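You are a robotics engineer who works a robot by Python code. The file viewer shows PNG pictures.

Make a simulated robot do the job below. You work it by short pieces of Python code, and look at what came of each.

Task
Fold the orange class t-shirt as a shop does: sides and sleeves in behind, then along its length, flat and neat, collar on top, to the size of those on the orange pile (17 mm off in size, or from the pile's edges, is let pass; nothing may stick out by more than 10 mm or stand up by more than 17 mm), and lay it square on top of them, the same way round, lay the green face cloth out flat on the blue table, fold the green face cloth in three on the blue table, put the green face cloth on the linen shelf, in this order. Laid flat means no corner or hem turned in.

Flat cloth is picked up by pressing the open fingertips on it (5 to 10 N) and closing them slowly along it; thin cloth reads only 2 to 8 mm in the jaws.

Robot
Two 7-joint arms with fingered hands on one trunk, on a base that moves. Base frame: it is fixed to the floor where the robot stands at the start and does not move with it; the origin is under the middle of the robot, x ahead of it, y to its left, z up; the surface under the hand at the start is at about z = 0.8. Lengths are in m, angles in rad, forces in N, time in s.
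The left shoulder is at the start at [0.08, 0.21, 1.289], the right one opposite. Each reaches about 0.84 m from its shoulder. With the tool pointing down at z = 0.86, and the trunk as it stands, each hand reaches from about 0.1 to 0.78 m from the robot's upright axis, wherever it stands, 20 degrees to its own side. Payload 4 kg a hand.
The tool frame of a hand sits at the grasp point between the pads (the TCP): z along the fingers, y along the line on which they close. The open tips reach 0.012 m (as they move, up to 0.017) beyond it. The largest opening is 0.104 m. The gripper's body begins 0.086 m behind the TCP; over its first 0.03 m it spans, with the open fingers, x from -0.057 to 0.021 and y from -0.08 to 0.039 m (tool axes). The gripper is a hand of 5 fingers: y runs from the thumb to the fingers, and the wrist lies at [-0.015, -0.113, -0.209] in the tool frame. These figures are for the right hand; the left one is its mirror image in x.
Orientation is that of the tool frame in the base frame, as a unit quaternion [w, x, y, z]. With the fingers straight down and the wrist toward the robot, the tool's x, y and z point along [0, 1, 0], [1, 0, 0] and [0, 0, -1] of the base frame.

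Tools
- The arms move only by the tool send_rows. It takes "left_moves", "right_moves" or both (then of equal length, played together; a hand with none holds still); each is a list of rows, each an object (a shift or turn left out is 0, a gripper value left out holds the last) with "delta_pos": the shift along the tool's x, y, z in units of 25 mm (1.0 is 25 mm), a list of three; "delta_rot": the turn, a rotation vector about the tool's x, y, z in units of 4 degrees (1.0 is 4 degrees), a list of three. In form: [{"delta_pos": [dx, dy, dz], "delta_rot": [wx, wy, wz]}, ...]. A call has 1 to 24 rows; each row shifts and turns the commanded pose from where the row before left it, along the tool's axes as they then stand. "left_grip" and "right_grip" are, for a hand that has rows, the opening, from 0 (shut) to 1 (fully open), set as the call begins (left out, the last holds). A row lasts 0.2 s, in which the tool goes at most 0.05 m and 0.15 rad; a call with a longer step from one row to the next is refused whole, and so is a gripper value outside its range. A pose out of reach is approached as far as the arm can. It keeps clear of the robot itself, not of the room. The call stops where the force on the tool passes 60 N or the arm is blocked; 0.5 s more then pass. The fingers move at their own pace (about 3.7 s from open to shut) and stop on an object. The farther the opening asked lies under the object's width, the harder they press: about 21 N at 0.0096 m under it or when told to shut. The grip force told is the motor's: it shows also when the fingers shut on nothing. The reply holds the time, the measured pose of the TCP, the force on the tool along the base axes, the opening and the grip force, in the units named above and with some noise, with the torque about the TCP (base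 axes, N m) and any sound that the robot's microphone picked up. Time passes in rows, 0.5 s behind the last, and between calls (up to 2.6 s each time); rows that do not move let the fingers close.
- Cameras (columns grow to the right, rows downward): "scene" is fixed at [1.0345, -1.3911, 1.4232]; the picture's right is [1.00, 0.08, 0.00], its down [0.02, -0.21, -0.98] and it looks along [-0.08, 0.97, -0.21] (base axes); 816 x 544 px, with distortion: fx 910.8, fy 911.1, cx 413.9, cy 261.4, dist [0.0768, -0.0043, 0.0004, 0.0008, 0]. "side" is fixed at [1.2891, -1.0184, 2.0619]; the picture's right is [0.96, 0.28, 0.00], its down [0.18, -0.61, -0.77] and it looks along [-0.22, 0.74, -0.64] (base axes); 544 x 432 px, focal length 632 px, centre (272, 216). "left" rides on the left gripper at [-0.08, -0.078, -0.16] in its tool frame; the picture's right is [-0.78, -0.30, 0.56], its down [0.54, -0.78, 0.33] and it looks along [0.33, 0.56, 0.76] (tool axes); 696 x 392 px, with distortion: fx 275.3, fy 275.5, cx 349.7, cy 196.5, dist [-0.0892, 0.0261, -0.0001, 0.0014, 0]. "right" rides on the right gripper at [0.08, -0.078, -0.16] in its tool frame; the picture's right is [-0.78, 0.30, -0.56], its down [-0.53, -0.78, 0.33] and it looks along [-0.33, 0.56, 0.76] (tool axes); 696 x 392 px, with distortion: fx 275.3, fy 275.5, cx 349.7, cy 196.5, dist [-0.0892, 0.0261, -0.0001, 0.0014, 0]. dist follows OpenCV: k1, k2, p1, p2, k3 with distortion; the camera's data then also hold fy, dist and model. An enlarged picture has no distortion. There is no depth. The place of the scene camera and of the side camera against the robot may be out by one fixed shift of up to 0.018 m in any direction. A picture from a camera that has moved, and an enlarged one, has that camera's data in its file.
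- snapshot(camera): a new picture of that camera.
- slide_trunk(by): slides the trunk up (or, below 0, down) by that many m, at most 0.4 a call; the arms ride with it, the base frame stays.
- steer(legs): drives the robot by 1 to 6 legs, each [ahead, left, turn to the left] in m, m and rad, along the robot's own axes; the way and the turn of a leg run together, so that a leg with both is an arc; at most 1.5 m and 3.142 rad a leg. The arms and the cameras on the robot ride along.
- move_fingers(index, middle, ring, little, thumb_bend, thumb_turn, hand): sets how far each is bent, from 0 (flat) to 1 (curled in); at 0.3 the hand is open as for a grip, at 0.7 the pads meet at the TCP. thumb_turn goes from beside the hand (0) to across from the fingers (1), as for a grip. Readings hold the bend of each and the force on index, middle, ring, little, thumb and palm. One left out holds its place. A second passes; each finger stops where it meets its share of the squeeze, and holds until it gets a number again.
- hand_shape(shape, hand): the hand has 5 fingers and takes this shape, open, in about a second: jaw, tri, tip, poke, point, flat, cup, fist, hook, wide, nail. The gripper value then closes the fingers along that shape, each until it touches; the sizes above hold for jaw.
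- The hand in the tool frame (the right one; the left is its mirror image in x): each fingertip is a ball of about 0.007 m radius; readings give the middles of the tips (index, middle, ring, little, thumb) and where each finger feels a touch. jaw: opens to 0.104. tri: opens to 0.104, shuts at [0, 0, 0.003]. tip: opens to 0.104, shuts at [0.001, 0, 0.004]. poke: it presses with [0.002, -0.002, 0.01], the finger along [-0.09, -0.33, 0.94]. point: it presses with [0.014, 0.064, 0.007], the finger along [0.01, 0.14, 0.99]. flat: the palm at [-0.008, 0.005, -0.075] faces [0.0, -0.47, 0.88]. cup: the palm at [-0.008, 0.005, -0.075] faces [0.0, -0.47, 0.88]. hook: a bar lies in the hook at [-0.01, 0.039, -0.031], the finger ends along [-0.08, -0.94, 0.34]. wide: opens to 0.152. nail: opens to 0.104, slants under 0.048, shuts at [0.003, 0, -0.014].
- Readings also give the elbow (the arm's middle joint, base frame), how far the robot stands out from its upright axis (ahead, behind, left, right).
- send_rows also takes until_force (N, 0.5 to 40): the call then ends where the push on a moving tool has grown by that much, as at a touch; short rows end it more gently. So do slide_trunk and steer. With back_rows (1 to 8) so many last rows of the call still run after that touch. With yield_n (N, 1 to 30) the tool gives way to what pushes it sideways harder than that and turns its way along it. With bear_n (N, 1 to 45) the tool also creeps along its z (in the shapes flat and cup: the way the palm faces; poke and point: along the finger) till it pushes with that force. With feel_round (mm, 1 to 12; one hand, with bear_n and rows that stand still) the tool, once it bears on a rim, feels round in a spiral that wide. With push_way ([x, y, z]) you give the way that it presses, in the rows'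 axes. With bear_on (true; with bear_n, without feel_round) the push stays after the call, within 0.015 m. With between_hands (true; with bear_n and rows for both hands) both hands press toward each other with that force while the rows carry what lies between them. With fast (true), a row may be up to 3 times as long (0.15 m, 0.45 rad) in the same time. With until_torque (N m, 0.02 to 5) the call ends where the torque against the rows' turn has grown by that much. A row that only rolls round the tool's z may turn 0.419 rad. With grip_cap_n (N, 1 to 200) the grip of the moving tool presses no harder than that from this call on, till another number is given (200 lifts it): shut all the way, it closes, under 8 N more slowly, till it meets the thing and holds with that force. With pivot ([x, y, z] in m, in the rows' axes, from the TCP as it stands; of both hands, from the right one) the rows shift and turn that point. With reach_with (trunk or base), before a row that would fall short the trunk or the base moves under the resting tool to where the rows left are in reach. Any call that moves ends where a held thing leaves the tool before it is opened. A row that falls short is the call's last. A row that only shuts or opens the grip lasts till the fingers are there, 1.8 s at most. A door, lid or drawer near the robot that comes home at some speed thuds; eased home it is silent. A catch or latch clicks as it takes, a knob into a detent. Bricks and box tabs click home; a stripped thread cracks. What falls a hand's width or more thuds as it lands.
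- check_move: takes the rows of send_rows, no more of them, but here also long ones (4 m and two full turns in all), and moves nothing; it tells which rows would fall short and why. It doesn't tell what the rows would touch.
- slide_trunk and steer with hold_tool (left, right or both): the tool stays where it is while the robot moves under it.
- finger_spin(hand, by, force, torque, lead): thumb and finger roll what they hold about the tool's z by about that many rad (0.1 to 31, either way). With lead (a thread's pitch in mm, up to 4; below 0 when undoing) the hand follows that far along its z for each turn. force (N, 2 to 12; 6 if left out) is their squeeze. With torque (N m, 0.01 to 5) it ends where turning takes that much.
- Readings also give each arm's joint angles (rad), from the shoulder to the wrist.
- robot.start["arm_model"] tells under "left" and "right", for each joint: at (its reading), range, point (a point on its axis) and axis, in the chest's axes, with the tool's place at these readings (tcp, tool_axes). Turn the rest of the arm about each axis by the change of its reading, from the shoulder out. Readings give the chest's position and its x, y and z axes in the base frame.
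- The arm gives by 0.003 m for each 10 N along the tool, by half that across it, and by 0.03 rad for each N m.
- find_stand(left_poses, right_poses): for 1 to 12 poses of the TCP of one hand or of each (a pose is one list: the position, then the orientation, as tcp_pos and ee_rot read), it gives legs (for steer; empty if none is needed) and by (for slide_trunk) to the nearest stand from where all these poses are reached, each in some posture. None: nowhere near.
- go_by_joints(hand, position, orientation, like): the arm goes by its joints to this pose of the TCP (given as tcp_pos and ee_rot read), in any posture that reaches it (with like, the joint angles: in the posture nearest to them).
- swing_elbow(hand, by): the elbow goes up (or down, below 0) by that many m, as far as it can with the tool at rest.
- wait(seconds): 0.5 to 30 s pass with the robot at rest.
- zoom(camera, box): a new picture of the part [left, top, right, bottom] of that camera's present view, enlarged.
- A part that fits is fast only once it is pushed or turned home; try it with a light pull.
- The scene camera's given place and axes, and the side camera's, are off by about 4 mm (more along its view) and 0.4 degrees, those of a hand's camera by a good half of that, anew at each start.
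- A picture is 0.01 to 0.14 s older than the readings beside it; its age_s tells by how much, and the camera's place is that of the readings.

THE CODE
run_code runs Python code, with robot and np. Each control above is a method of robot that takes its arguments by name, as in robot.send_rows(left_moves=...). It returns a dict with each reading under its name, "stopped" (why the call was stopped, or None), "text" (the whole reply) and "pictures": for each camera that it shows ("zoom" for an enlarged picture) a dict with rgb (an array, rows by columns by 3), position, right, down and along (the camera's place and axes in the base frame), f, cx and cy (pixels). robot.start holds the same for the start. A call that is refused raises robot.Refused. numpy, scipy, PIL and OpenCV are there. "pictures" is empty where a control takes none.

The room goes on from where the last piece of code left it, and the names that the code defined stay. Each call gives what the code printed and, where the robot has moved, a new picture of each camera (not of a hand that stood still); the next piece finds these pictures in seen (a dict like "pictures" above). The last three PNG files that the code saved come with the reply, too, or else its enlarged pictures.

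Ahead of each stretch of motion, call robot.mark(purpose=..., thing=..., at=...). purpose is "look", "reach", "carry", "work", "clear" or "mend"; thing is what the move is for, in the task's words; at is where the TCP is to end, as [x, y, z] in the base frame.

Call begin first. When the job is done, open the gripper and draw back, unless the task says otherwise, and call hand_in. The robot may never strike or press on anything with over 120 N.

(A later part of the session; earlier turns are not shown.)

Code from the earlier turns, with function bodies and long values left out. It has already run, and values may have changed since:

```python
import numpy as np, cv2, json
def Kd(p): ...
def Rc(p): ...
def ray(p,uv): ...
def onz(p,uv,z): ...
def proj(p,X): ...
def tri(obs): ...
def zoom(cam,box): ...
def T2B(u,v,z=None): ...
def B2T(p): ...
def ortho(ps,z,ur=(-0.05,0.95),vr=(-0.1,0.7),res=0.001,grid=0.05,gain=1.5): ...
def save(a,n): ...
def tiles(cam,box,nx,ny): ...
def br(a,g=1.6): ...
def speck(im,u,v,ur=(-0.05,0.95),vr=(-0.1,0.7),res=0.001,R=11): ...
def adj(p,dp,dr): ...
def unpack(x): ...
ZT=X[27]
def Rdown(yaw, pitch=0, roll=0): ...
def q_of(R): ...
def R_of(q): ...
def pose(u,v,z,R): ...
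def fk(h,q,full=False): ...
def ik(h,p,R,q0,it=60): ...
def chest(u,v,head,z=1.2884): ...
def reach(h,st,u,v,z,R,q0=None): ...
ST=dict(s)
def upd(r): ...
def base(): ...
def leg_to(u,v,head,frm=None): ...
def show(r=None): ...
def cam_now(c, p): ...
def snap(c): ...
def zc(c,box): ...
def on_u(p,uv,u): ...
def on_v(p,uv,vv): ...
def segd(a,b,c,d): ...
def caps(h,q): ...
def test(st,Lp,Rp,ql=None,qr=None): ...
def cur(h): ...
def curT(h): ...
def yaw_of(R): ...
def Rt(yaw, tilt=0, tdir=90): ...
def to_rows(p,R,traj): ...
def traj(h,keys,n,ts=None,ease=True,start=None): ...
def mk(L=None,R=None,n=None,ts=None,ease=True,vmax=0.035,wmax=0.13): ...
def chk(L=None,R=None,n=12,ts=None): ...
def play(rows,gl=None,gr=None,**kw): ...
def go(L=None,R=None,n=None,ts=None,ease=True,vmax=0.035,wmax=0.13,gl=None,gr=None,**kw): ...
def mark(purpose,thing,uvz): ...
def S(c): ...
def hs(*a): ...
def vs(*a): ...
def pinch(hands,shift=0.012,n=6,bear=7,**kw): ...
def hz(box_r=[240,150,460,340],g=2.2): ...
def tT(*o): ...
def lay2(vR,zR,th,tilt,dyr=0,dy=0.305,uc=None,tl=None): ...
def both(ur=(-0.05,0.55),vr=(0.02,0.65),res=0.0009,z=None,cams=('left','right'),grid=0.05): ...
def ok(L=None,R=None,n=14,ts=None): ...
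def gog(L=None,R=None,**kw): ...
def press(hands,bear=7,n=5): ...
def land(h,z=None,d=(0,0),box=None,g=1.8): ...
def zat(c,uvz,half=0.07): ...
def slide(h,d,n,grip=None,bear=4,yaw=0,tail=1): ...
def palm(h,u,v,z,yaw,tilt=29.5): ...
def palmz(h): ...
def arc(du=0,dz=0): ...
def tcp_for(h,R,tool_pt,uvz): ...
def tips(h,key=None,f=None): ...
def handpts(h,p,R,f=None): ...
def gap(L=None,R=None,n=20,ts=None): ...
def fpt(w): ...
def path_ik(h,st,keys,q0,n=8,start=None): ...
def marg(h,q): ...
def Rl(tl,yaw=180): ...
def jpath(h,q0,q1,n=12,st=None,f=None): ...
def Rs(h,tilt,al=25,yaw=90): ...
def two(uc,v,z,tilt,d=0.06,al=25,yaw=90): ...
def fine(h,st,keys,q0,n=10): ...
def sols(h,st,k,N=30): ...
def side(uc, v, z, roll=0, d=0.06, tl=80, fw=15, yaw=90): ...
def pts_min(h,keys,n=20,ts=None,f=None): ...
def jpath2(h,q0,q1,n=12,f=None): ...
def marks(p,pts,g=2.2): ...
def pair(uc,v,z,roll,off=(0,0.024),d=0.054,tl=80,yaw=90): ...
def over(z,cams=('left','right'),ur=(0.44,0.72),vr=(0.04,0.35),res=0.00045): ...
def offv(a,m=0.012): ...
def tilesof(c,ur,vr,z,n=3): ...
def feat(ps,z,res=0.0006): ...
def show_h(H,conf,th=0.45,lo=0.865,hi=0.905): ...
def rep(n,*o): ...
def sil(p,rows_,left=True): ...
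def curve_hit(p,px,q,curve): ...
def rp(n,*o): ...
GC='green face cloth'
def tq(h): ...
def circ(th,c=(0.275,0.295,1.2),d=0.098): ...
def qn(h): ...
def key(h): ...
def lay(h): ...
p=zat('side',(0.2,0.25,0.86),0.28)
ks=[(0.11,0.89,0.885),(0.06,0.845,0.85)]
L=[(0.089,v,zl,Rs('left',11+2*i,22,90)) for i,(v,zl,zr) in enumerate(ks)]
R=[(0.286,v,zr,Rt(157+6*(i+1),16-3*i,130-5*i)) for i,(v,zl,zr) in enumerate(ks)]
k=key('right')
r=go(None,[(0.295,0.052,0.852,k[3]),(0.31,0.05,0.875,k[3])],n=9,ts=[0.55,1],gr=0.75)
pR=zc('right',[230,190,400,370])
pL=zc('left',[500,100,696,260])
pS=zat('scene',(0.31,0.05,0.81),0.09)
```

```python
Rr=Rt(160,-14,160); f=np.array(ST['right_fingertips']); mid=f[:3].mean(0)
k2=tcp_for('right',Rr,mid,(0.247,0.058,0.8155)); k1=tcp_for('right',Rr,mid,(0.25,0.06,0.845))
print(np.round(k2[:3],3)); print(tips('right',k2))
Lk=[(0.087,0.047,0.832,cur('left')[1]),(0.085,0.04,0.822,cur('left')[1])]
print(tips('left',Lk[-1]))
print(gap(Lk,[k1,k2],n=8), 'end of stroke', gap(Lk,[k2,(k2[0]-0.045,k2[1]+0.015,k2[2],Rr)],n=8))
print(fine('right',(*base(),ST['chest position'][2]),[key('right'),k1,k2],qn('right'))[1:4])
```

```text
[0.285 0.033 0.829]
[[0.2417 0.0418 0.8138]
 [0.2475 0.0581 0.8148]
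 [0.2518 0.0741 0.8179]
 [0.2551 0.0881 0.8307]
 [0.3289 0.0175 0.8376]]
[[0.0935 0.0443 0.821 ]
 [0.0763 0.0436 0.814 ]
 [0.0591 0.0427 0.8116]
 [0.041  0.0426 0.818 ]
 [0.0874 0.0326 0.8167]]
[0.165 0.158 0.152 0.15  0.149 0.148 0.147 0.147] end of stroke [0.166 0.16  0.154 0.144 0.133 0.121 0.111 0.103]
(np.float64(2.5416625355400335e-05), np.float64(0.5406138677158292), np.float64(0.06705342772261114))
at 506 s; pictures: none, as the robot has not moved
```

```python
mark('mend',GC,(k2[0]-0.038,k2[1]+0.013,k2[2]))
gog(Lk,[k1,k2],vmax=0.015,wmax=0.1)
press(['right'],bear=3.5,n=3)
slide('right',(-0.038,0.013),6,bear=3.5)
print(tips('right'))
pR=zc('right',[200,150,420,392]); pL=zc('left',[450,60,696,260]); pS=zat('scene',(0.31,0.05,0.81),0.1)
save(hs(br(pR['rgb'],2.0),br(pL['rgb'],1.5)),'a.png'); save(hs(br(pS['rgb'],1.8),br(zat('side',(0.31,0.05,0.81),0.14)['rgb'],1.8)),'b.png')
save(both((0.0,0.47),(-0.04,0.40),cams=('left','right','side'),res=0.001),'c.png')
```

```text
left uvz [0.0855 0.0414 0.8217] F [-0.6, -0.6, 0.0] w 0.0 grip 21.3 ff [0.0, 0.0, 0.0, 0.0, 0.0, 0.1]
right uvz [0.2846 0.0329 0.8288] F [0.0, 2.3, 1.4] w 0.0778 grip 0.0 ff [0.0, 0.0, 0.0, 0.0, 0.1, 0.1]
t 509.4 base [ 0.221 -0.398 89.814] chest z 1.3022
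left uvz [0.0853 0.0415 0.8218] F [-0.5, -0.8, 0.1] w 0.0 grip 21.1 ff [0.1, 0.0, 0.1, 0.0, 0.0, 0.1]
right uvz [0.2847 0.0329 0.827 ] F [1.0, 2.9, 1.8] w 0.0778 grip 0.0 ff [0.1, 0.0, 0.0, 0.1, 0.1, 0.0]
t 510.4 base [ 0.221 -0.398 89.814] chest z 1.3022
left uvz [0.0856 0.041  0.8217] F [-0.5, -0.2, 0.2] w 0.0 grip 21.1 ff [0.1, 0.0, 0.0, 0.0, 0.0, 0.0]
right uvz [0.248  0.0459 0.8245] F [3.8, -0.2, 8.1] w 0.0774 grip 0.0 ff [0.1, 0.1, 0.0, 0.0, 0.1, 0.0]
t 512.3 base [ 0.221 -0.398 89.814] chest z 1.3023
[[0.2054 0.0553 0.8102]
 [0.2103 0.0713 0.8105]
 [0.2145 0.0873 0.8136]
 [0.2178 0.1013 0.8265]
 [0.2918 0.0309 0.8331]]
at 512 s; pictures: scene, right, left, side, a.png, b.png, c.png
```

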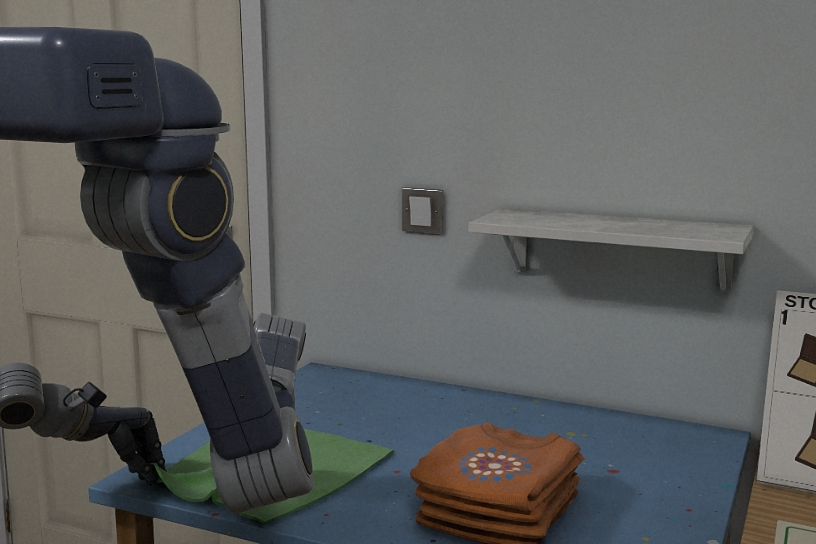

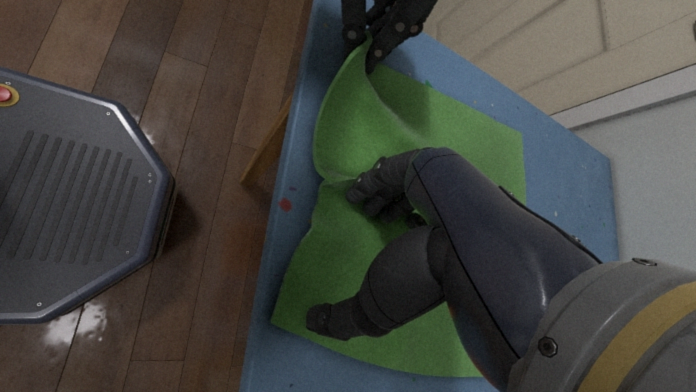

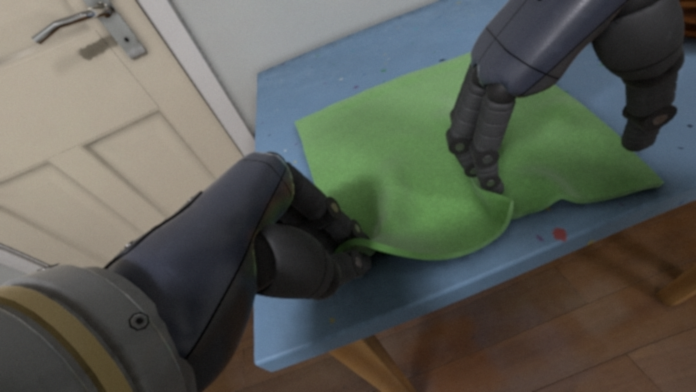

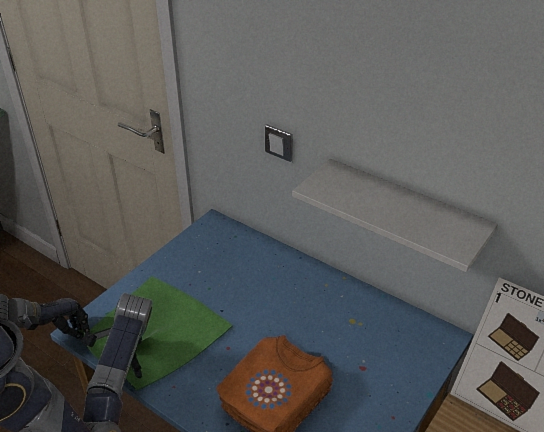

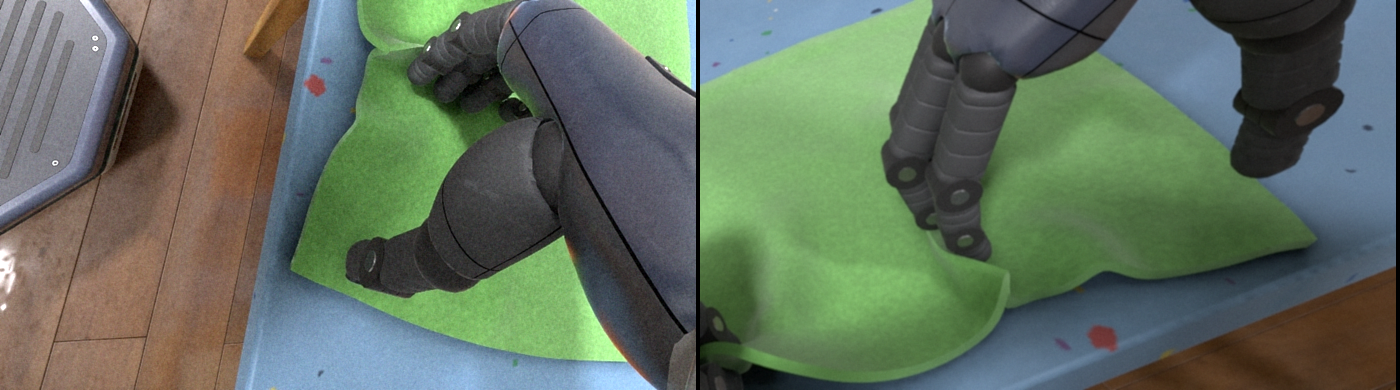

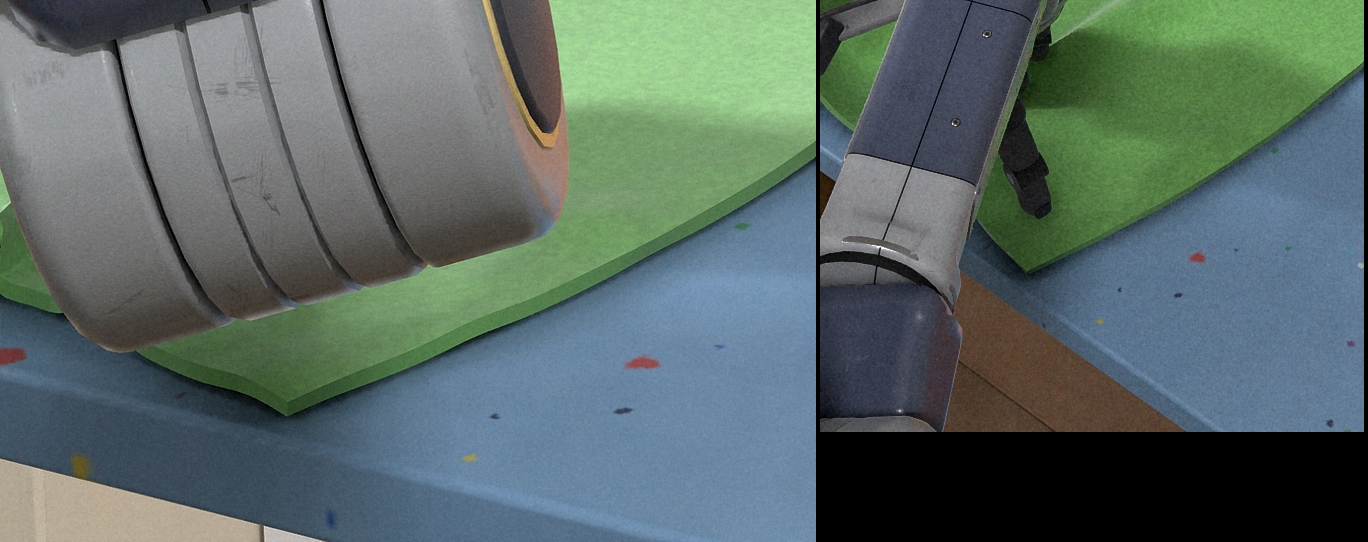

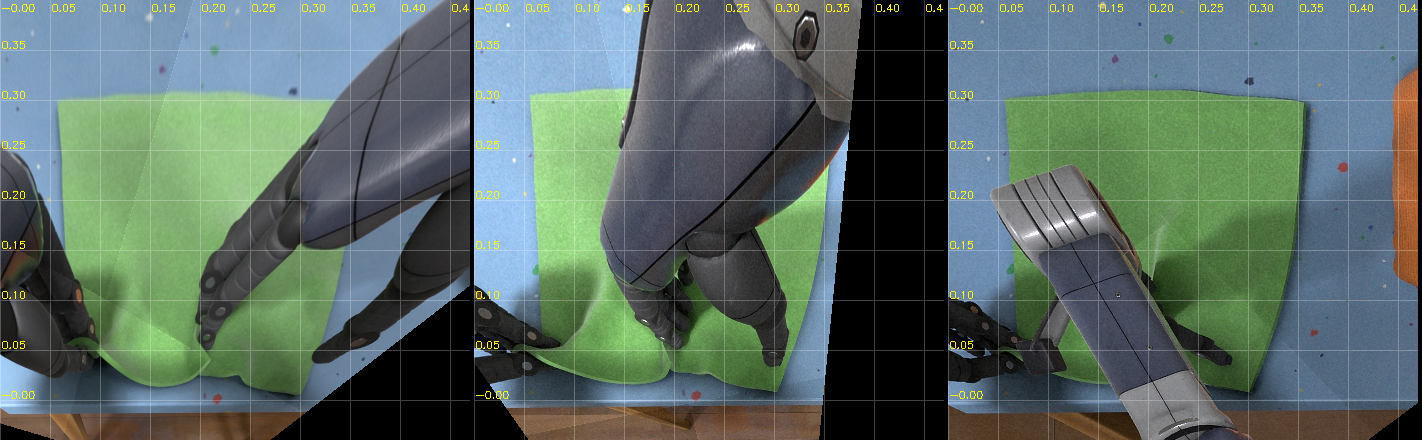

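```python
Rr2=Rt(160,13,160); th=np.array(ST['right_fingertips'])[4]
ka=tcp_for('right',Rt(160,0,160),th,(0.289,0.032,0.832)); kb=tcp_for('right',Rr2,th,(0.287,0.033,0.814))
print(tips('right',ka),tips('right',kb))
mark('mend',GC,(kb[0]+0.05,kb[1]+0.002,kb[2]))
gog(None,[ka,kb],vmax=0.015,wmax=0.1)
press(['right'],bear=3,n=3)
slide('right',(0.05,0.002),7,bear=3)
print(tips('right'))
save(hs(br(snap('left')['rgb'],1.4),br(snap('right')['rgb'],1.7)),'b.png')
save(both((0.0,0.47),(-0.04,0.40),cams=('left','right','side'),res=0.001),'c.png')
```

```text
[[0.1999 0.0576 0.8313]
 [0.2049 0.0736 0.8318]
 [0.2099 0.0893 0.8351]
 [0.2162 0.1022 0.848 ]
 [0.289  0.032  0.832 ]] [[0.2    0.0579 0.8341]
 [0.2051 0.0738 0.8348]
 [0.2108 0.0892 0.8381]
 [0.2198 0.1012 0.8504]
 [0.287  0.033  0.814 ]]
left uvz [0.0854 0.0411 0.8217] F [0.0, 0.2, 0.2] w 0.0 grip 21.0 ff [0.0, 0.1, 0.0, 0.1, 0.0, 0.1]
right uvz [0.2445 0.0477 0.8252] F [-0.5, 2.1, 2.0] w 0.0778 grip 0.0 ff [0.1, 0.0, 0.1, 0.0, 0.1, 0.0]
t 514.4 base [ 0.221 -0.398 89.814] chest z 1.3023
left uvz [0.0853 0.0411 0.8217] F [-0.1, 0.1, 0.2] w 0.0 grip 20.9 ff [0.0, 0.1, 0.0, 0.0, 0.0, 0.0]
right uvz [0.2445 0.0474 0.8242] F [-0.9, 1.8, 3.7] w 0.0786 grip 0.0 ff [0.0, 0.0, 0.1, 0.0, 0.0, 0.0]
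t 515.2 base [ 0.221 -0.398 89.814] chest z 1.3023
left uvz [0.0851 0.0409 0.8217] F [0.3, 0.0, 0.3] w 0.0 grip 21.0 ff [0.0, 0.0, 0.1, 0.1, 0.0, 0.1]
right uvz [0.2921 0.0498 0.8237] F [-1.8, 2.1, 5.6] w 0.0786 grip 0.0 ff [0.0, 0.1, 0.1, 0.0, 0.0, 0.0]
t 517.3 base [ 0.221 -0.398 89.814] chest z 1.3023
[[0.2468 0.0599 0.8302]
 [0.2519 0.0756 0.8305]
 [0.2588 0.0916 0.834 ]
 [0.2678 0.1049 0.8466]
 [0.3348 0.0348 0.8108]]
at 517 s; pictures: scene, right, side, b.png, c.png
```

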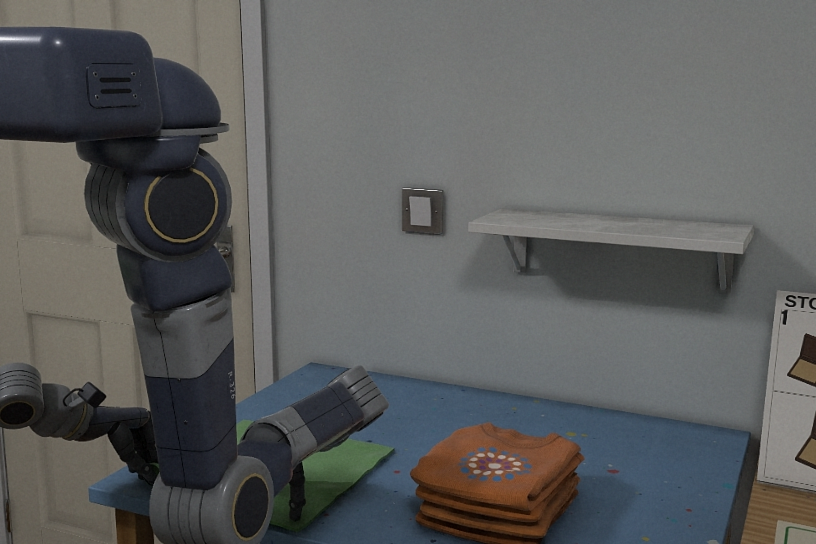

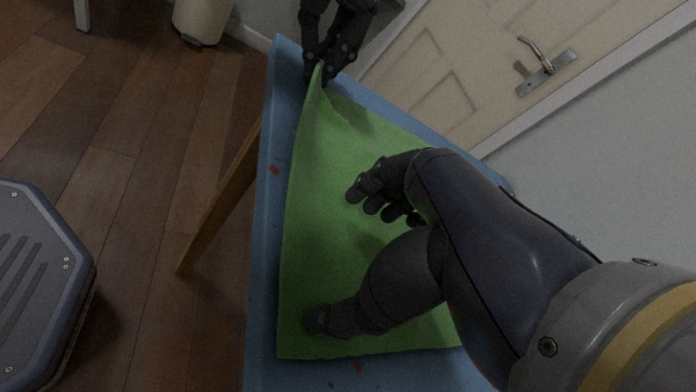

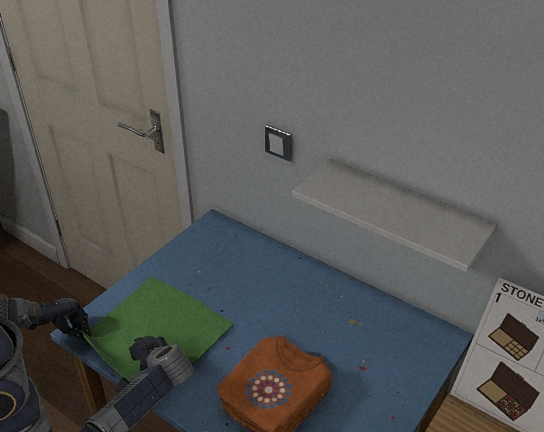

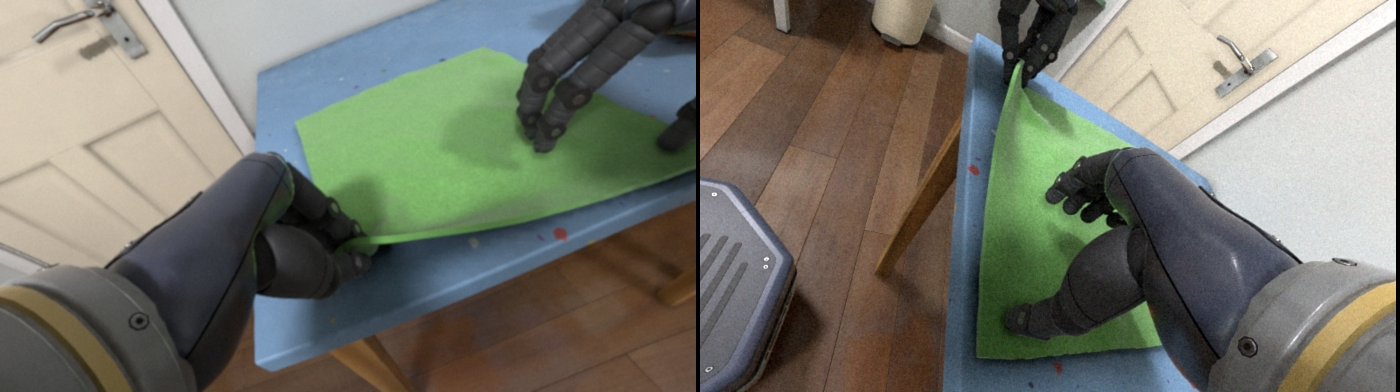

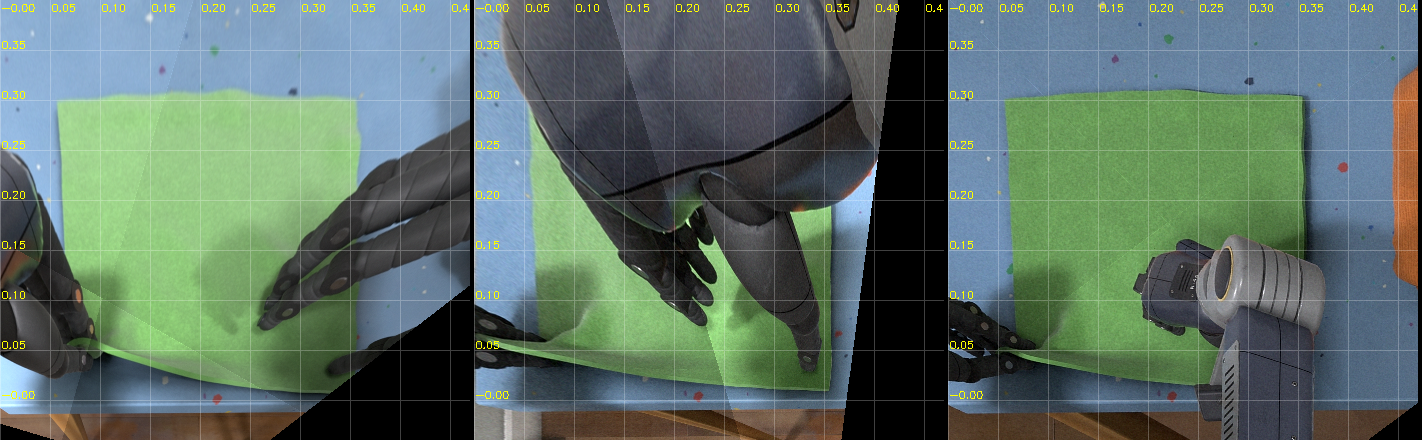

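```python
mark('clear',GC,(0.088,0.02,0.885))
Rl0=cur('left')[1]
Lk=[(0.085,0.030,0.826,Rl0),(0.085,0.022,0.84,Rl0),(0.088,0.02,0.885,Rs('left',13,15,90))]
k=key('right')
Rk=[(k[0]+0.003,k[1],0.845,k[3]),(0.305,0.04,0.875,Rt(140,13,140)),(0.325,0.02,0.885,Rs('right',13,15,90))]
print(gap(Lk,Rk,n=10,ts=[0.25,0.5,1]))
st=(*base(),ST['chest position'][2])
for h,K in(('left',Lk),('right',Rk)):
    Q,e,m,dq,el=fine(h,st,[key(h)]+K,qn(h)); print(h,round(e,4),round(m,2),round(dq,2),np.round(Q[-1],2),np.round(el[-1],3))
print(ST['trunk travel left (down, up)'])
```

```text
[0.155 0.157 0.161 0.171 0.182 0.192 0.202 0.186 0.173 0.165]
left 0.0001 0.09 0.03 [ 1.76  0.63 -2.36  1.92 -0.08 -0.66  0.99] [-0.17  -0.369  1.068]
right 0.0002 0.66 0.09 [ 0.67 -0.4  -0.6   1.91  0.21 -0.75 -0.24] [ 0.358 -0.433  1.033]
[-0.677, 0.163]
at 517 s; pictures: none, as the robot has not moved
```

```python
def seq(h,t0=45,t1=-25,al=15):
    u=0.088 if h=='left' else 0.327
    return [(u,v,z,Rs(h,t,al,90)) for v,z,t in[(0.02,0.885,13),(0.005,0.80,t0),(0.007,0.78,t0),(-0.03,0.78,t0),(-0.003,0.805,t0),(-0.065,0.815,t0-10),(-0.04,0.865,10),(0.02,0.87,-10),(0.07,0.83,t1),(0.10,0.89,t1)]]
q0={}
for h,K in(('left',Lk),('right',Rk)): q0[h]=fine(h,st,[key(h)]+K,qn(h))[0][-1]
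for bv in(-0.40,-0.46,-0.52):
  for cz in(1.30,1.2,1.12):
    s=f'{bv} {cz}'
    for h in('left','right'):
        q=q0[h]; K=seq(h)
        for a in np.linspace(0,1,6): q,e,el=reach(h,(0.221,st[1]+(bv-st[1])*a,90,st[3]+(cz-st[3])*a),*K[0],q0=q)
        Q,e,m,dq,el=fine(h,(0.221,bv,90,cz),K,q,n=6)
        s+=f' | {h} e {e:.3f} m {m:.2f} dq {dq:.2f} j6 {Q[:,5].min():.2f}..{Q[:,5].max():.2f} elz {el[:,2].min():.2f} elv {el[:,1].max():.2f}'
    print(s)
```

```text
-0.4 1.3 | left e 0.111 m 0.05 dq 0.77 j6 -1.22..-0.22 elz 1.02 elv -0.16 | right e 0.234 m 0.05 dq 0.69 j6 -1.84..0.82 elz 1.00 elv -0.30
-0.4 1.2 | left e 0.086 m 0.05 dq 0.44 j6 -1.42..-0.37 elz 0.97 elv -0.14 | right e 0.238 m 0.05 dq 0.51 j6 -1.96..0.55 elz 0.93 elv -0.28
-0.4 1.12 | left e 0.069 m 0.05 dq 0.37 j6 -1.58..-0.45 elz 0.88 elv -0.12 | right e 0.115 m 0.05 dq 0.44 j6 -1.73..0.29 elz 0.83 elv -0.28
-0.46 1.3 | left e 0.080 m 0.05 dq 0.71 j6 -0.83..-0.27 elz 1.03 elv -0.12 | right e 0.089 m 0.05 dq 1.38 j6 -0.59..1.46 elz 1.01 elv -0.21
-0.46 1.2 | left e 0.086 m 0.05 dq 0.53 j6 -0.96..-0.40 elz 0.95 elv -0.14 | right e 0.082 m 0.05 dq 1.43 j6 -0.92..1.73 elz 0.90 elv -0.19
-0.46 1.12 | left e 0.041 m 0.05 dq 0.45 j6 -1.29..-0.46 elz 0.87 elv -0.15 | right e 0.153 m 0.05 dq 0.54 j6 -1.57..0.11 elz 0.82 elv -0.34
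-0.52 1.3 | left e 0.101 m 0.05 dq 0.79 j6 -0.79..0.72 elz 1.01 elv -0.16 | right e 0.000 m 0.05 dq 1.28 j6 -1.20..-0.12 elz 1.00 elv -0.20
-0.52 1.2 | left e 0.000 m 0.05 dq 0.86 j6 -1.16..-0.15 elz 0.92 elv -0.18 | right e 0.000 m 0.57 dq 1.14 j6 -1.44..-0.05 elz 0.90 elv -0.19
-0.52 1.12 | left e 0.000 m 0.05 dq 0.58 j6 -1.33..-0.19 elz 0.84 elv -0.18 | right e 0.000 m 0.42 dq 0.44 j6 -1.59..-0.19 elz 0.82 elv -0.17
at 517 s; pictures: none, as the robot has not moved
```

```python
import time
def seq(h,t0=45,t1=-20,al=15,al1=15):
    u=0.088 if h=='left' else 0.327
    return [(u,v,z,Rs(h,t,a,90)) for v,z,t,a in[(0.02,0.885,13,al),(0.005,0.80,t0,al),(-0.03,0.78,t0,al),(-0.003,0.805,t0,al),(-0.065,0.815,t0-15,al),(-0.04,0.865,5,(al+al1)/2),(0.07,0.83,t1,al1),(0.10,0.89,t1,al1)]]
t_=time.time()
for bv,cz in((-0.50,1.12),(-0.56,1.12),(-0.56,1.2),(-0.52,1.04)):
  for t0,al in((35,15),(45,15),(35,28),(45,28),(45,0)):
    s=f'{bv} {cz} t0 {t0} al {al}'
    for h in('right',):
        q=q0[h]; K=seq(h,t0,-20,al)
        for a in np.linspace(0,1,6): q,e,el=reach(h,(0.21,st[1]+(bv-st[1])*a,90,st[3]+(cz-st[3])*a),*K[0],q0=q)
        Q,e,m,dq,el=fine(h,(0.21,bv,90,cz),K,q,n=6)
        s+=f' | {h} e {e:.3f} m {m:.2f} dq {dq:.2f} j6 {Q[:,5].min():.2f}..{Q[:,5].max():.2f} elz {el[:,2].min():.2f} elv {el[:,1].max():.2f}'
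    print(s)
print(time.time()-t_)
```

```text
-0.5 1.12 t0 35 al 15 | right e 0.000 m 0.38 dq 0.20 j6 -1.63..-0.48 elz 0.82 elv -0.18
-0.5 1.12 t0 45 al 15 | right e 0.000 m 0.36 dq 0.38 j6 -1.61..-0.23 elz 0.82 elv -0.18
-0.5 1.12 t0 35 al 28 | right e 0.000 m 0.32 dq 0.20 j6 -1.69..-0.66 elz 0.82 elv -0.18
-0.5 1.12 t0 45 al 28 | right e 0.000 m 0.32 dq 0.34 j6 -1.69..-0.58 elz 0.82 elv -0.18
-0.5 1.12 t0 45 al 0 | right e 0.000 m 0.36 dq 0.41 j6 -1.63..-0.02 elz 0.82 elv -0.18
-0.56 1.12 t0 35 al 15 | right e 0.000 m 0.51 dq 0.19 j6 -1.49..-0.47 elz 0.82 elv -0.21
-0.56 1.12 t0 45 al 15 | right e 0.000 m 0.55 dq 0.48 j6 -1.46..-0.24 elz 0.82 elv -0.21
-0.56 1.12 t0 35 al 28 | right e 0.000 m 0.48 dq 0.20 j6 -1.53..-0.55 elz 0.82 elv -0.21
-0.56 1.12 t0 45 al 28 | right e 0.000 m 0.49 dq 0.40 j6 -1.52..-0.45 elz 0.82 elv -0.21
-0.56 1.12 t0 45 al 0 | right e 0.000 m 0.47 dq 0.28 j6 -1.54..-0.13 elz 0.82 elv -0.21
-0.56 1.2 t0 35 al 15 | right e 0.000 m 0.64 dq 0.29 j6 -1.31..-0.24 elz 0.90 elv -0.22
-0.56 1.2 t0 45 al 15 | right e 0.000 m 0.61 dq 1.16 j6 -1.29..-0.17 elz 0.90 elv -0.22
-0.56 1.2 t0 35 al 28 | right e 0.000 m 0.64 dq 0.29 j6 -1.36..-0.43 elz 0.90 elv -0.22
-0.56 1.2 t0 45 al 28 | right e 0.000 m 0.64 dq 0.46 j6 -1.36..-0.42 elz 0.90 elv -0.22
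-0.56 1.2 t0 45 al 0 | right e 0.274 m 0.05 dq 0.77 j6 -1.05..0.85 elz 0.90 elv -0.38
-0.52 1.04 t0 35 al 15 | right e 0.000 m 0.25 dq 0.17 j6 -1.76..-0.72 elz 0.74 elv -0.17
-0.52 1.04 t0 45 al 15 | right e 0.000 m 0.28 dq 0.32 j6 -1.72..-0.46 elz 0.74 elv -0.17
-0.52 1.04 t0 35 al 28 | right e 0.000 m 0.23 dq 0.17 j6 -1.77..-0.78 elz 0.74 elv -0.17
-0.52 1.04 t0 45 al 28 | right e 0.000 m 0.24 dq 0.29 j6 -1.77..-0.61 elz 0.74 elv -0.17
-0.52 1.04 t0 45 al 0 | right e 0.204 m 0.05 dq 0.48 j6 -1.59..-0.73 elz 0.74 elv -0.27
1.2601265907287598
at 517 s; pictures: none, as the robot has not moved
```

```python
mark('clear',GC,(0.088,0.02,0.885))
Lk=[(0.085,0.030,0.826,Rl0),(0.085,0.022,0.84,Rl0),(0.088,0.02,0.885,Rs('left',13,20,90))]
Rk=[(k[0]+0.003,k[1],0.845,k[3]),(0.305,0.04,0.875,Rt(140,13,140)),(0.325,0.02,0.885,Rs('right',13,20,90))]
gog(Lk,Rk,ts=[0.28,0.55,1],n=15,gl=0.75)
save(both((0.0,0.47),(-0.04,0.40),cams=('left','right','side'),res=0.001),'c.png')
save(hs(br(zat('scene',(0.21,0.15,0.81),0.22)['rgb'],1.6),br(zat('side',(0.21,0.15,0.81),0.25)['rgb'],1.6)),'a.png')
```

```text
Traceback (most recent call last):
  File "code184", line 5, in <module>
    gog(Lk,Rk,ts=[0.28,0.55,1],n=15,gl=0.75)
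    ~~~^^^^^^^^^^^^^^^^^^^^^^^^^^^^^^^^^^^^^
  File "code30", line 9, in gog
    r=go(L,R,**kw); show(r); return r
  File "code12", line 47, in go
    return play(mk(L,R,n,ts,ease,vmax,wmax),gl,gr,**kw)
  File "code12", line 43, in play
    r=upd(robot.send_rows(**a,**kw)); LAST['r']=r
          ~~~~~~~~~~~~~~~^^^^^^^^^^
Refused: row 9 steps farther than a row can; nothing moved
at 517 s; pictures: scene, side
```

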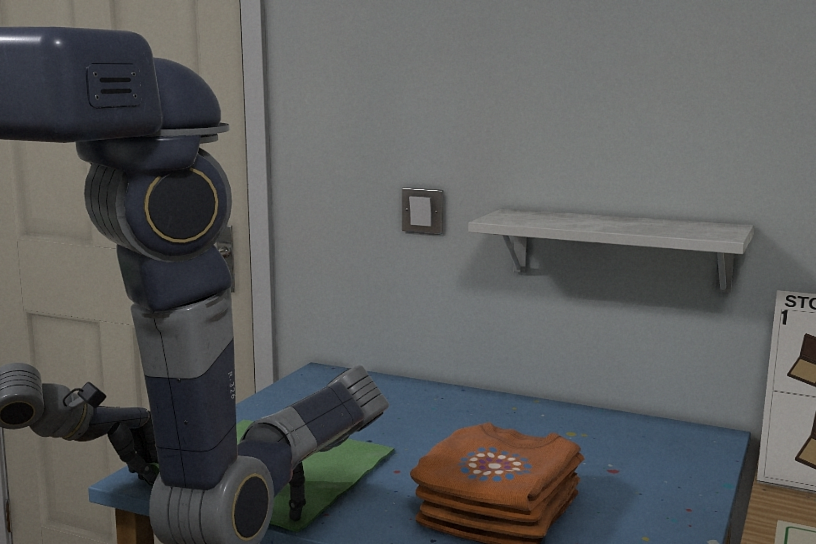

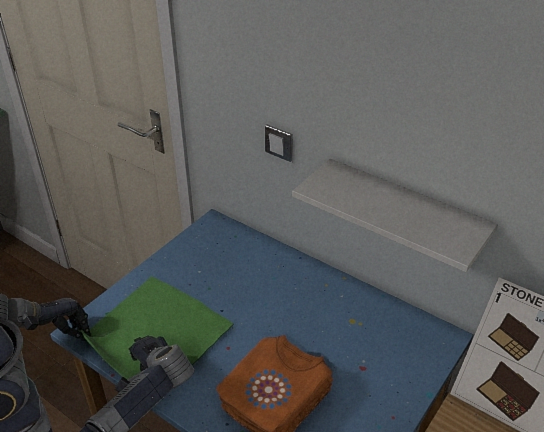

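```python
gog(Lk,Rk,ts=[0.22,0.55,1],gl=0.75)
save(both((0.0,0.47),(-0.04,0.40),cams=('left','right','side'),res=0.001),'c.png')
save(hs(br(zat('scene',(0.21,0.15,0.81),0.22)['rgb'],1.6),br(zat('side',(0.21,0.15,0.81),0.25)['rgb'],1.6)),'a.png')
```

```text
left uvz [0.0886 0.0197 0.8852] F [-0.9, 1.7, 0.1] w 0.0765 grip 0.0 ff [0.0, 0.0, 0.0, 0.0, 0.1, 0.0]
right uvz [0.3261 0.0197 0.882 ] F [-0.8, 1.8, 0.7] w 0.075 grip 0.1 ff [0.0, 0.1, 0.1, 0.0, 0.0, 0.0]
t 521.5 base [ 0.221 -0.398 89.814] chest z 1.3019
at 521 s; pictures: scene, right, left, side, c.png, a.png
```

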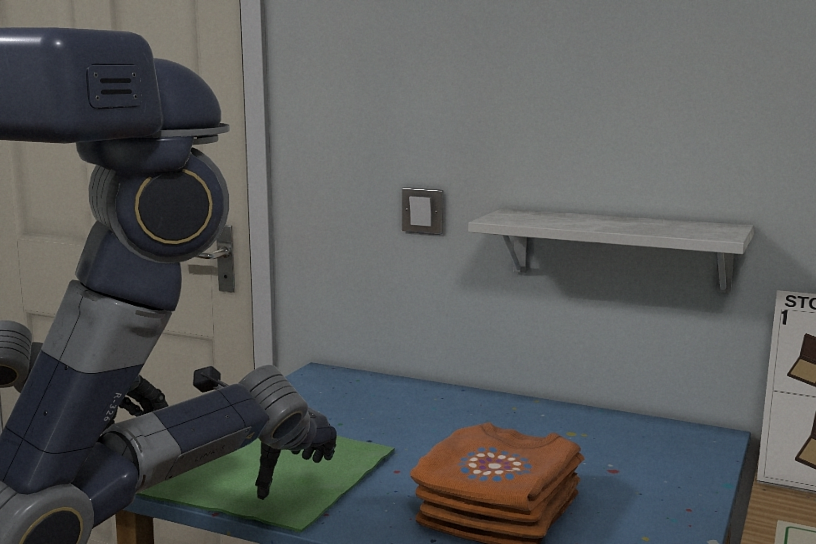

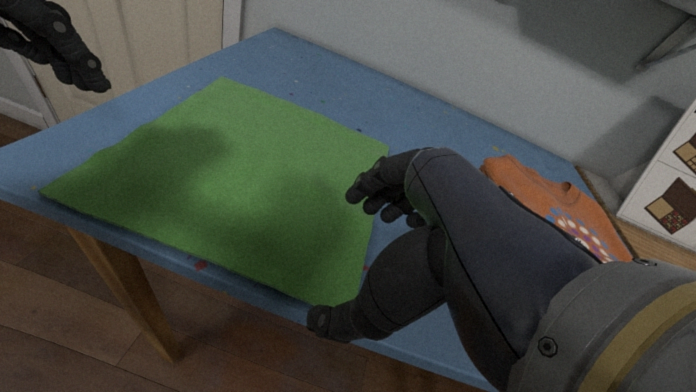

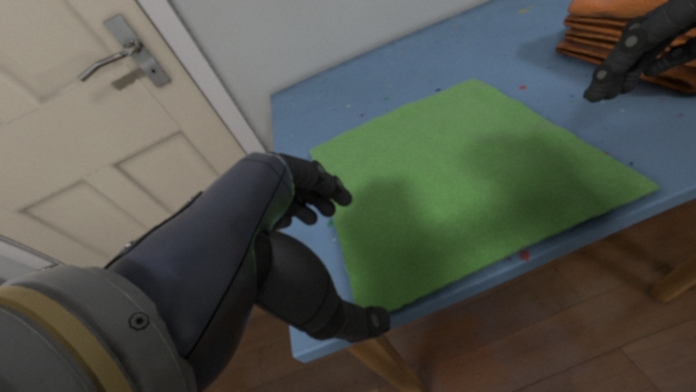

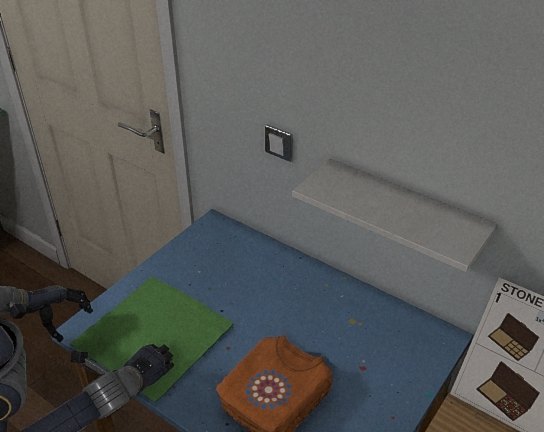

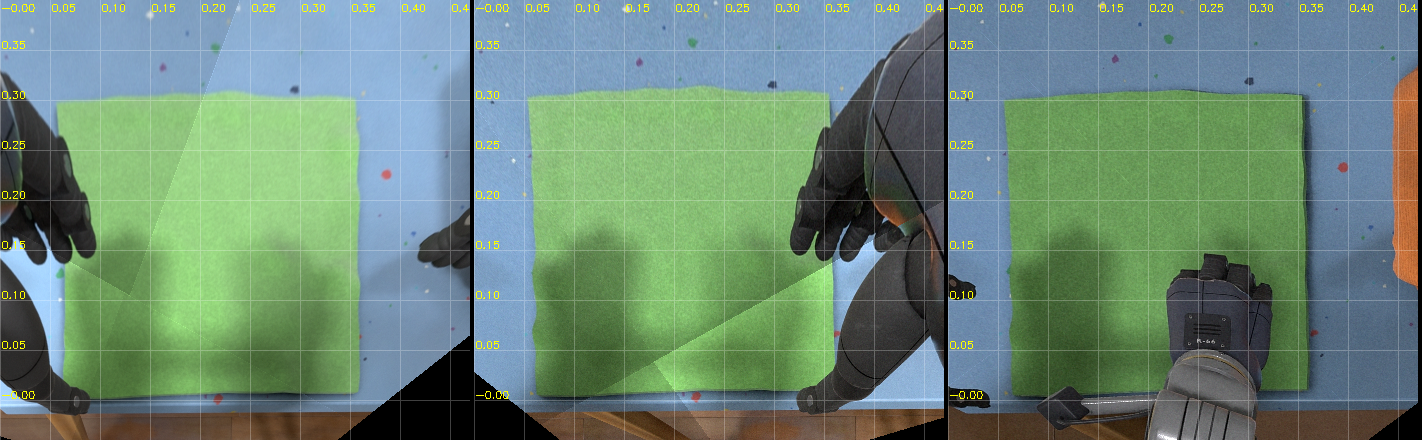

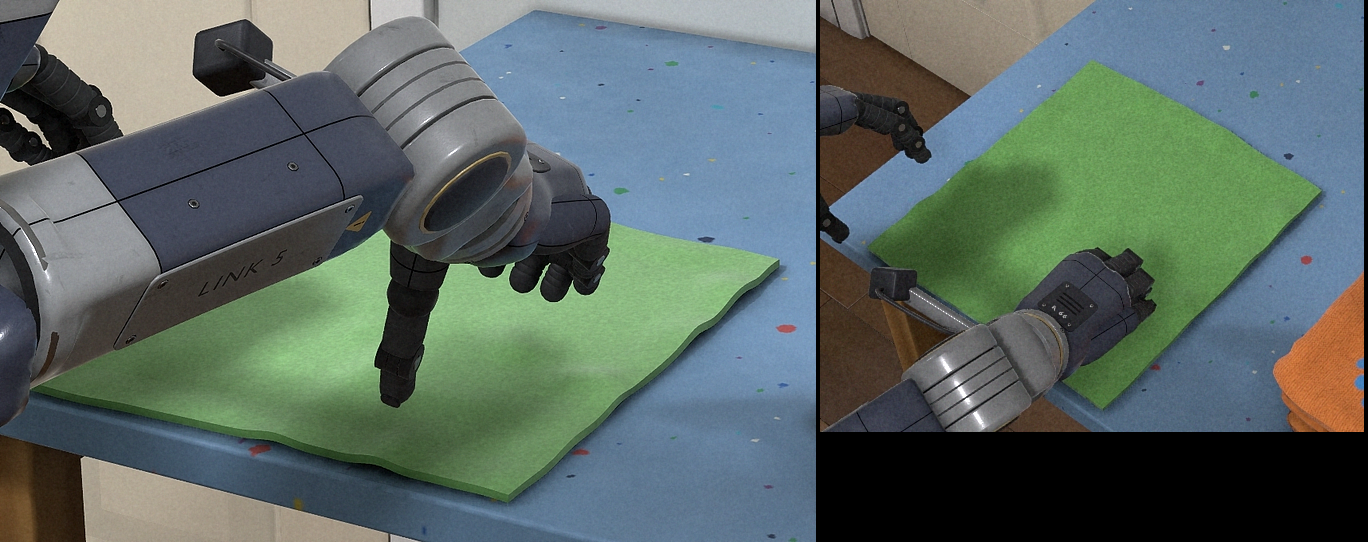

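```python
mark('reach',GC,(0.088,0.02,0.885))
r=upd(robot.steer(legs=[leg_to(0.21,-0.53,90)],hold_tool='both')); show(r)
r=upd(robot.slide_trunk(by=-0.19,hold_tool='both')); show(r)
print(qn('left'),qn('right'),B2T(np.array(ST['left_elbow'])),B2T(np.array(ST['right_elbow'])))
print(ST['left_fingertips'],ST['right_fingertips'])
save(both((0.0,0.47),(-0.06,0.38),cams=('left','right','side'),res=0.001),'c.png')
```

```text
left uvz [0.0882 0.0231 0.8842] F [-1.8, 1.6, -2.5] w 0.0765 grip 0.0 ff [0.1, 0.0, 0.1, 0.0, 0.1, 0.1]
right uvz [0.3267 0.0224 0.8812] F [0.0, 1.6, -0.4] w 0.075 grip 0.1 ff [0.0, 0.0, 0.0, 0.0, 0.0, 0.0]
t 524.8 base [ 0.209 -0.528 90.215] chest z 1.3016
left uvz [0.0886 0.0227 0.8854] F [1.4, 1.4, -0.3] w 0.0765 grip 0.1 ff [0.0, 0.0, 0.0, 0.0, 0.0, 0.1]
right uvz [0.3269 0.0218 0.8818] F [-0.1, 4.1, -1.0] w 0.075 grip 0.0 ff [0.0, 0.1, 0.0, 0.0, 0.0, 0.0]
t 528.2 base [ 0.208 -0.528 90.215] chest z 1.1121
[ 0.958  1.251 -1.592  1.885  0.672 -0.887  1.189] [ 0.492  0.482 -0.623  1.89   0.391 -1.328  0.398] [-0.2467 -0.2996  1.018 ] [ 0.4876 -0.3406  0.839 ]
[[-0.0069, 0.0455, 0.0043], [0.011, 0.046, 0.0035], [0.0276, 0.0457, -0.0005], [0.0425, 0.0478, -0.0144], [0.0008, -0.0466, 0.0029]] [[0.0063, 0.0463, 0.0036], [-0.0102, 0.047, 0.0034], [-0.0276, 0.0469, -0.0003], [-0.0432, 0.0459, -0.0134], [0.0001, -0.0473, 0.0019]]
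at 528 s; pictures: scene, side, c.png
```

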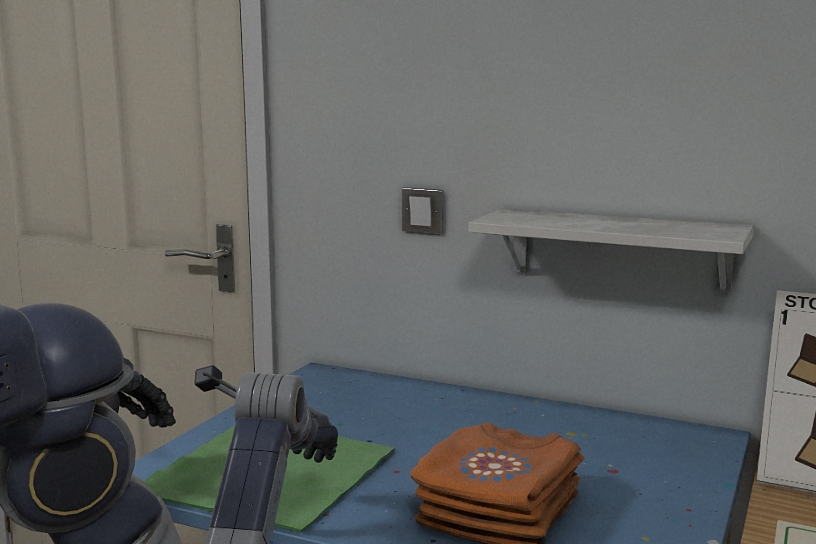

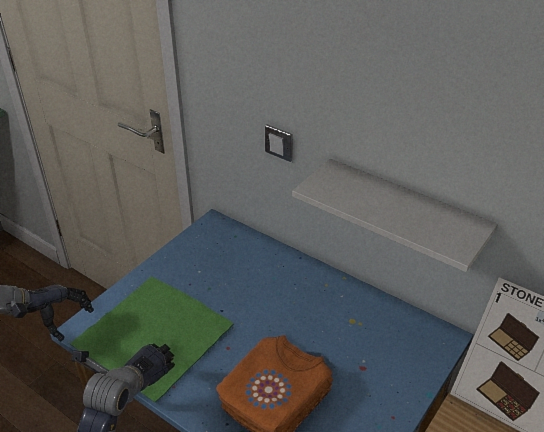

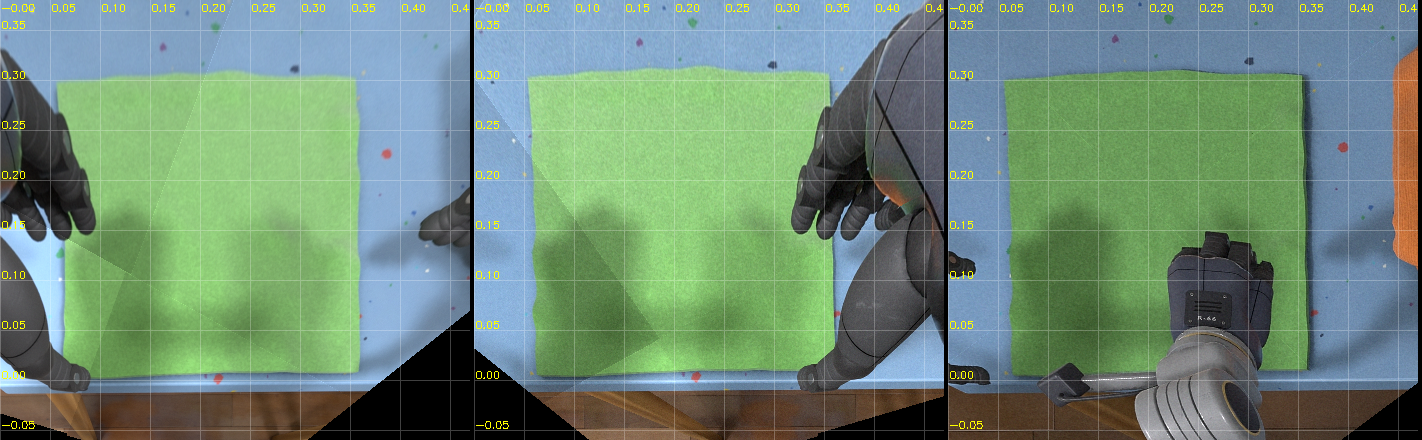

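```python
UL,UR=0.096,0.324
U={'left':UL,'right':UR}
def kk(h,v,z,t,al=13,du=0): return (U[h]+du,v,z,Rs(h,t,al,90))
def ktip(h,v,z,t,al=13):
    f=np.array(ST[h+'_fingertips'])[1]; R=Rs(h,t,al,90); k=tcp_for(h,R,f,(0,v,z)); return (U[h],k[1],k[2],R)
st=(*base(),ST['chest position'][2])
for h in('left','right'):
    K=[key(h),ktip(h,0.04,0.86,34),ktip(h,0.05,0.816,42),ktip(h,0.01,0.811,42),kk(h,-0.013,0.806,42),kk(h,-0.07,0.82,28),kk(h,-0.04,0.86,5),kk(h,0.07,0.83,-20),kk(h,0.10,0.89,-20)]
    Q,e,m,dq,el=fine(h,st,K,qn(h),n=6); print(h,round(e,4),round(m,2),round(dq,2)); print(np.round(Q[5::6],2)); print(np.round(el[5::6],2))
    print(tips(h,K[2]))
```

```text
left 0.0003 0.32 0.17
[[ 1.15  0.81 -1.89  1.96 -0.3  -0.81  1.36]
 [ 1.32  0.56 -2.    1.76 -0.82 -0.53  1.56]
 [ 1.53  0.58 -2.24  1.85 -0.94 -0.57  1.65]
 [ 1.42  0.6  -2.12  1.87 -0.79 -0.59  1.54]
 [ 1.35  0.79 -2.12  2.13 -0.31 -0.9   1.34]
 [ 0.91  1.07 -1.52  2.    0.61 -1.25  1.11]
 [ 0.46  1.27 -1.3   1.11  1.17 -1.31  0.7 ]
 [ 0.37  1.41 -1.23  0.95  1.25 -1.39  0.63]]
[[-0.21 -0.38  0.91]
 [-0.17 -0.43  0.86]
 [-0.18 -0.46  0.87]
 [-0.18 -0.44  0.87]
 [-0.22 -0.42  0.91]
 [-0.22 -0.31  0.97]
 [-0.15 -0.21  1.02]
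 [-0.13 -0.18  1.06]]
[[ 0.1037  0.0475  0.8181]
 [ 0.0861  0.05    0.816 ]
 [ 0.069   0.0497  0.8159]
 [ 0.0513  0.0444  0.8249]
 [ 0.0959 -0.0207  0.7562]]
right 0.0003 0.37 0.17
[[ 0.58 -0.04 -0.7   1.97  0.09 -0.69  0.08]
 [ 0.52 -0.13 -0.58  1.76  0.39 -0.29 -0.3 ]
 [ 0.39 -0.28 -0.42  1.85  0.57 -0.26 -0.53]
 [ 0.52 -0.22 -0.56  1.88  0.41 -0.34 -0.36]
 [ 0.64 -0.31 -0.67  2.14  0.14 -0.78 -0.13]
 [ 0.56  0.47 -0.81  2.01  0.29 -1.54  0.51]
 [ 0.27  0.99 -0.66  1.12  0.64 -1.59  0.49]
 [ 0.21  1.17 -0.61  0.96  0.69 -1.63  0.46]]
[[ 0.42 -0.48  0.81]
 [ 0.4  -0.5   0.82]
 [ 0.39 -0.55  0.83]
 [ 0.39 -0.53  0.82]
 [ 0.37 -0.54  0.83]
 [ 0.5  -0.35  0.84]
 [ 0.49 -0.22  0.93]
 [ 0.48 -0.19  0.98]]
[[ 0.3171  0.0471  0.8181]
 [ 0.3332  0.05    0.816 ]
 [ 0.351   0.0501  0.8157]
 [ 0.3691  0.0432  0.8219]
 [ 0.3235 -0.0226  0.7557]]
at 528 s; pictures: none, as the robot has not moved
```

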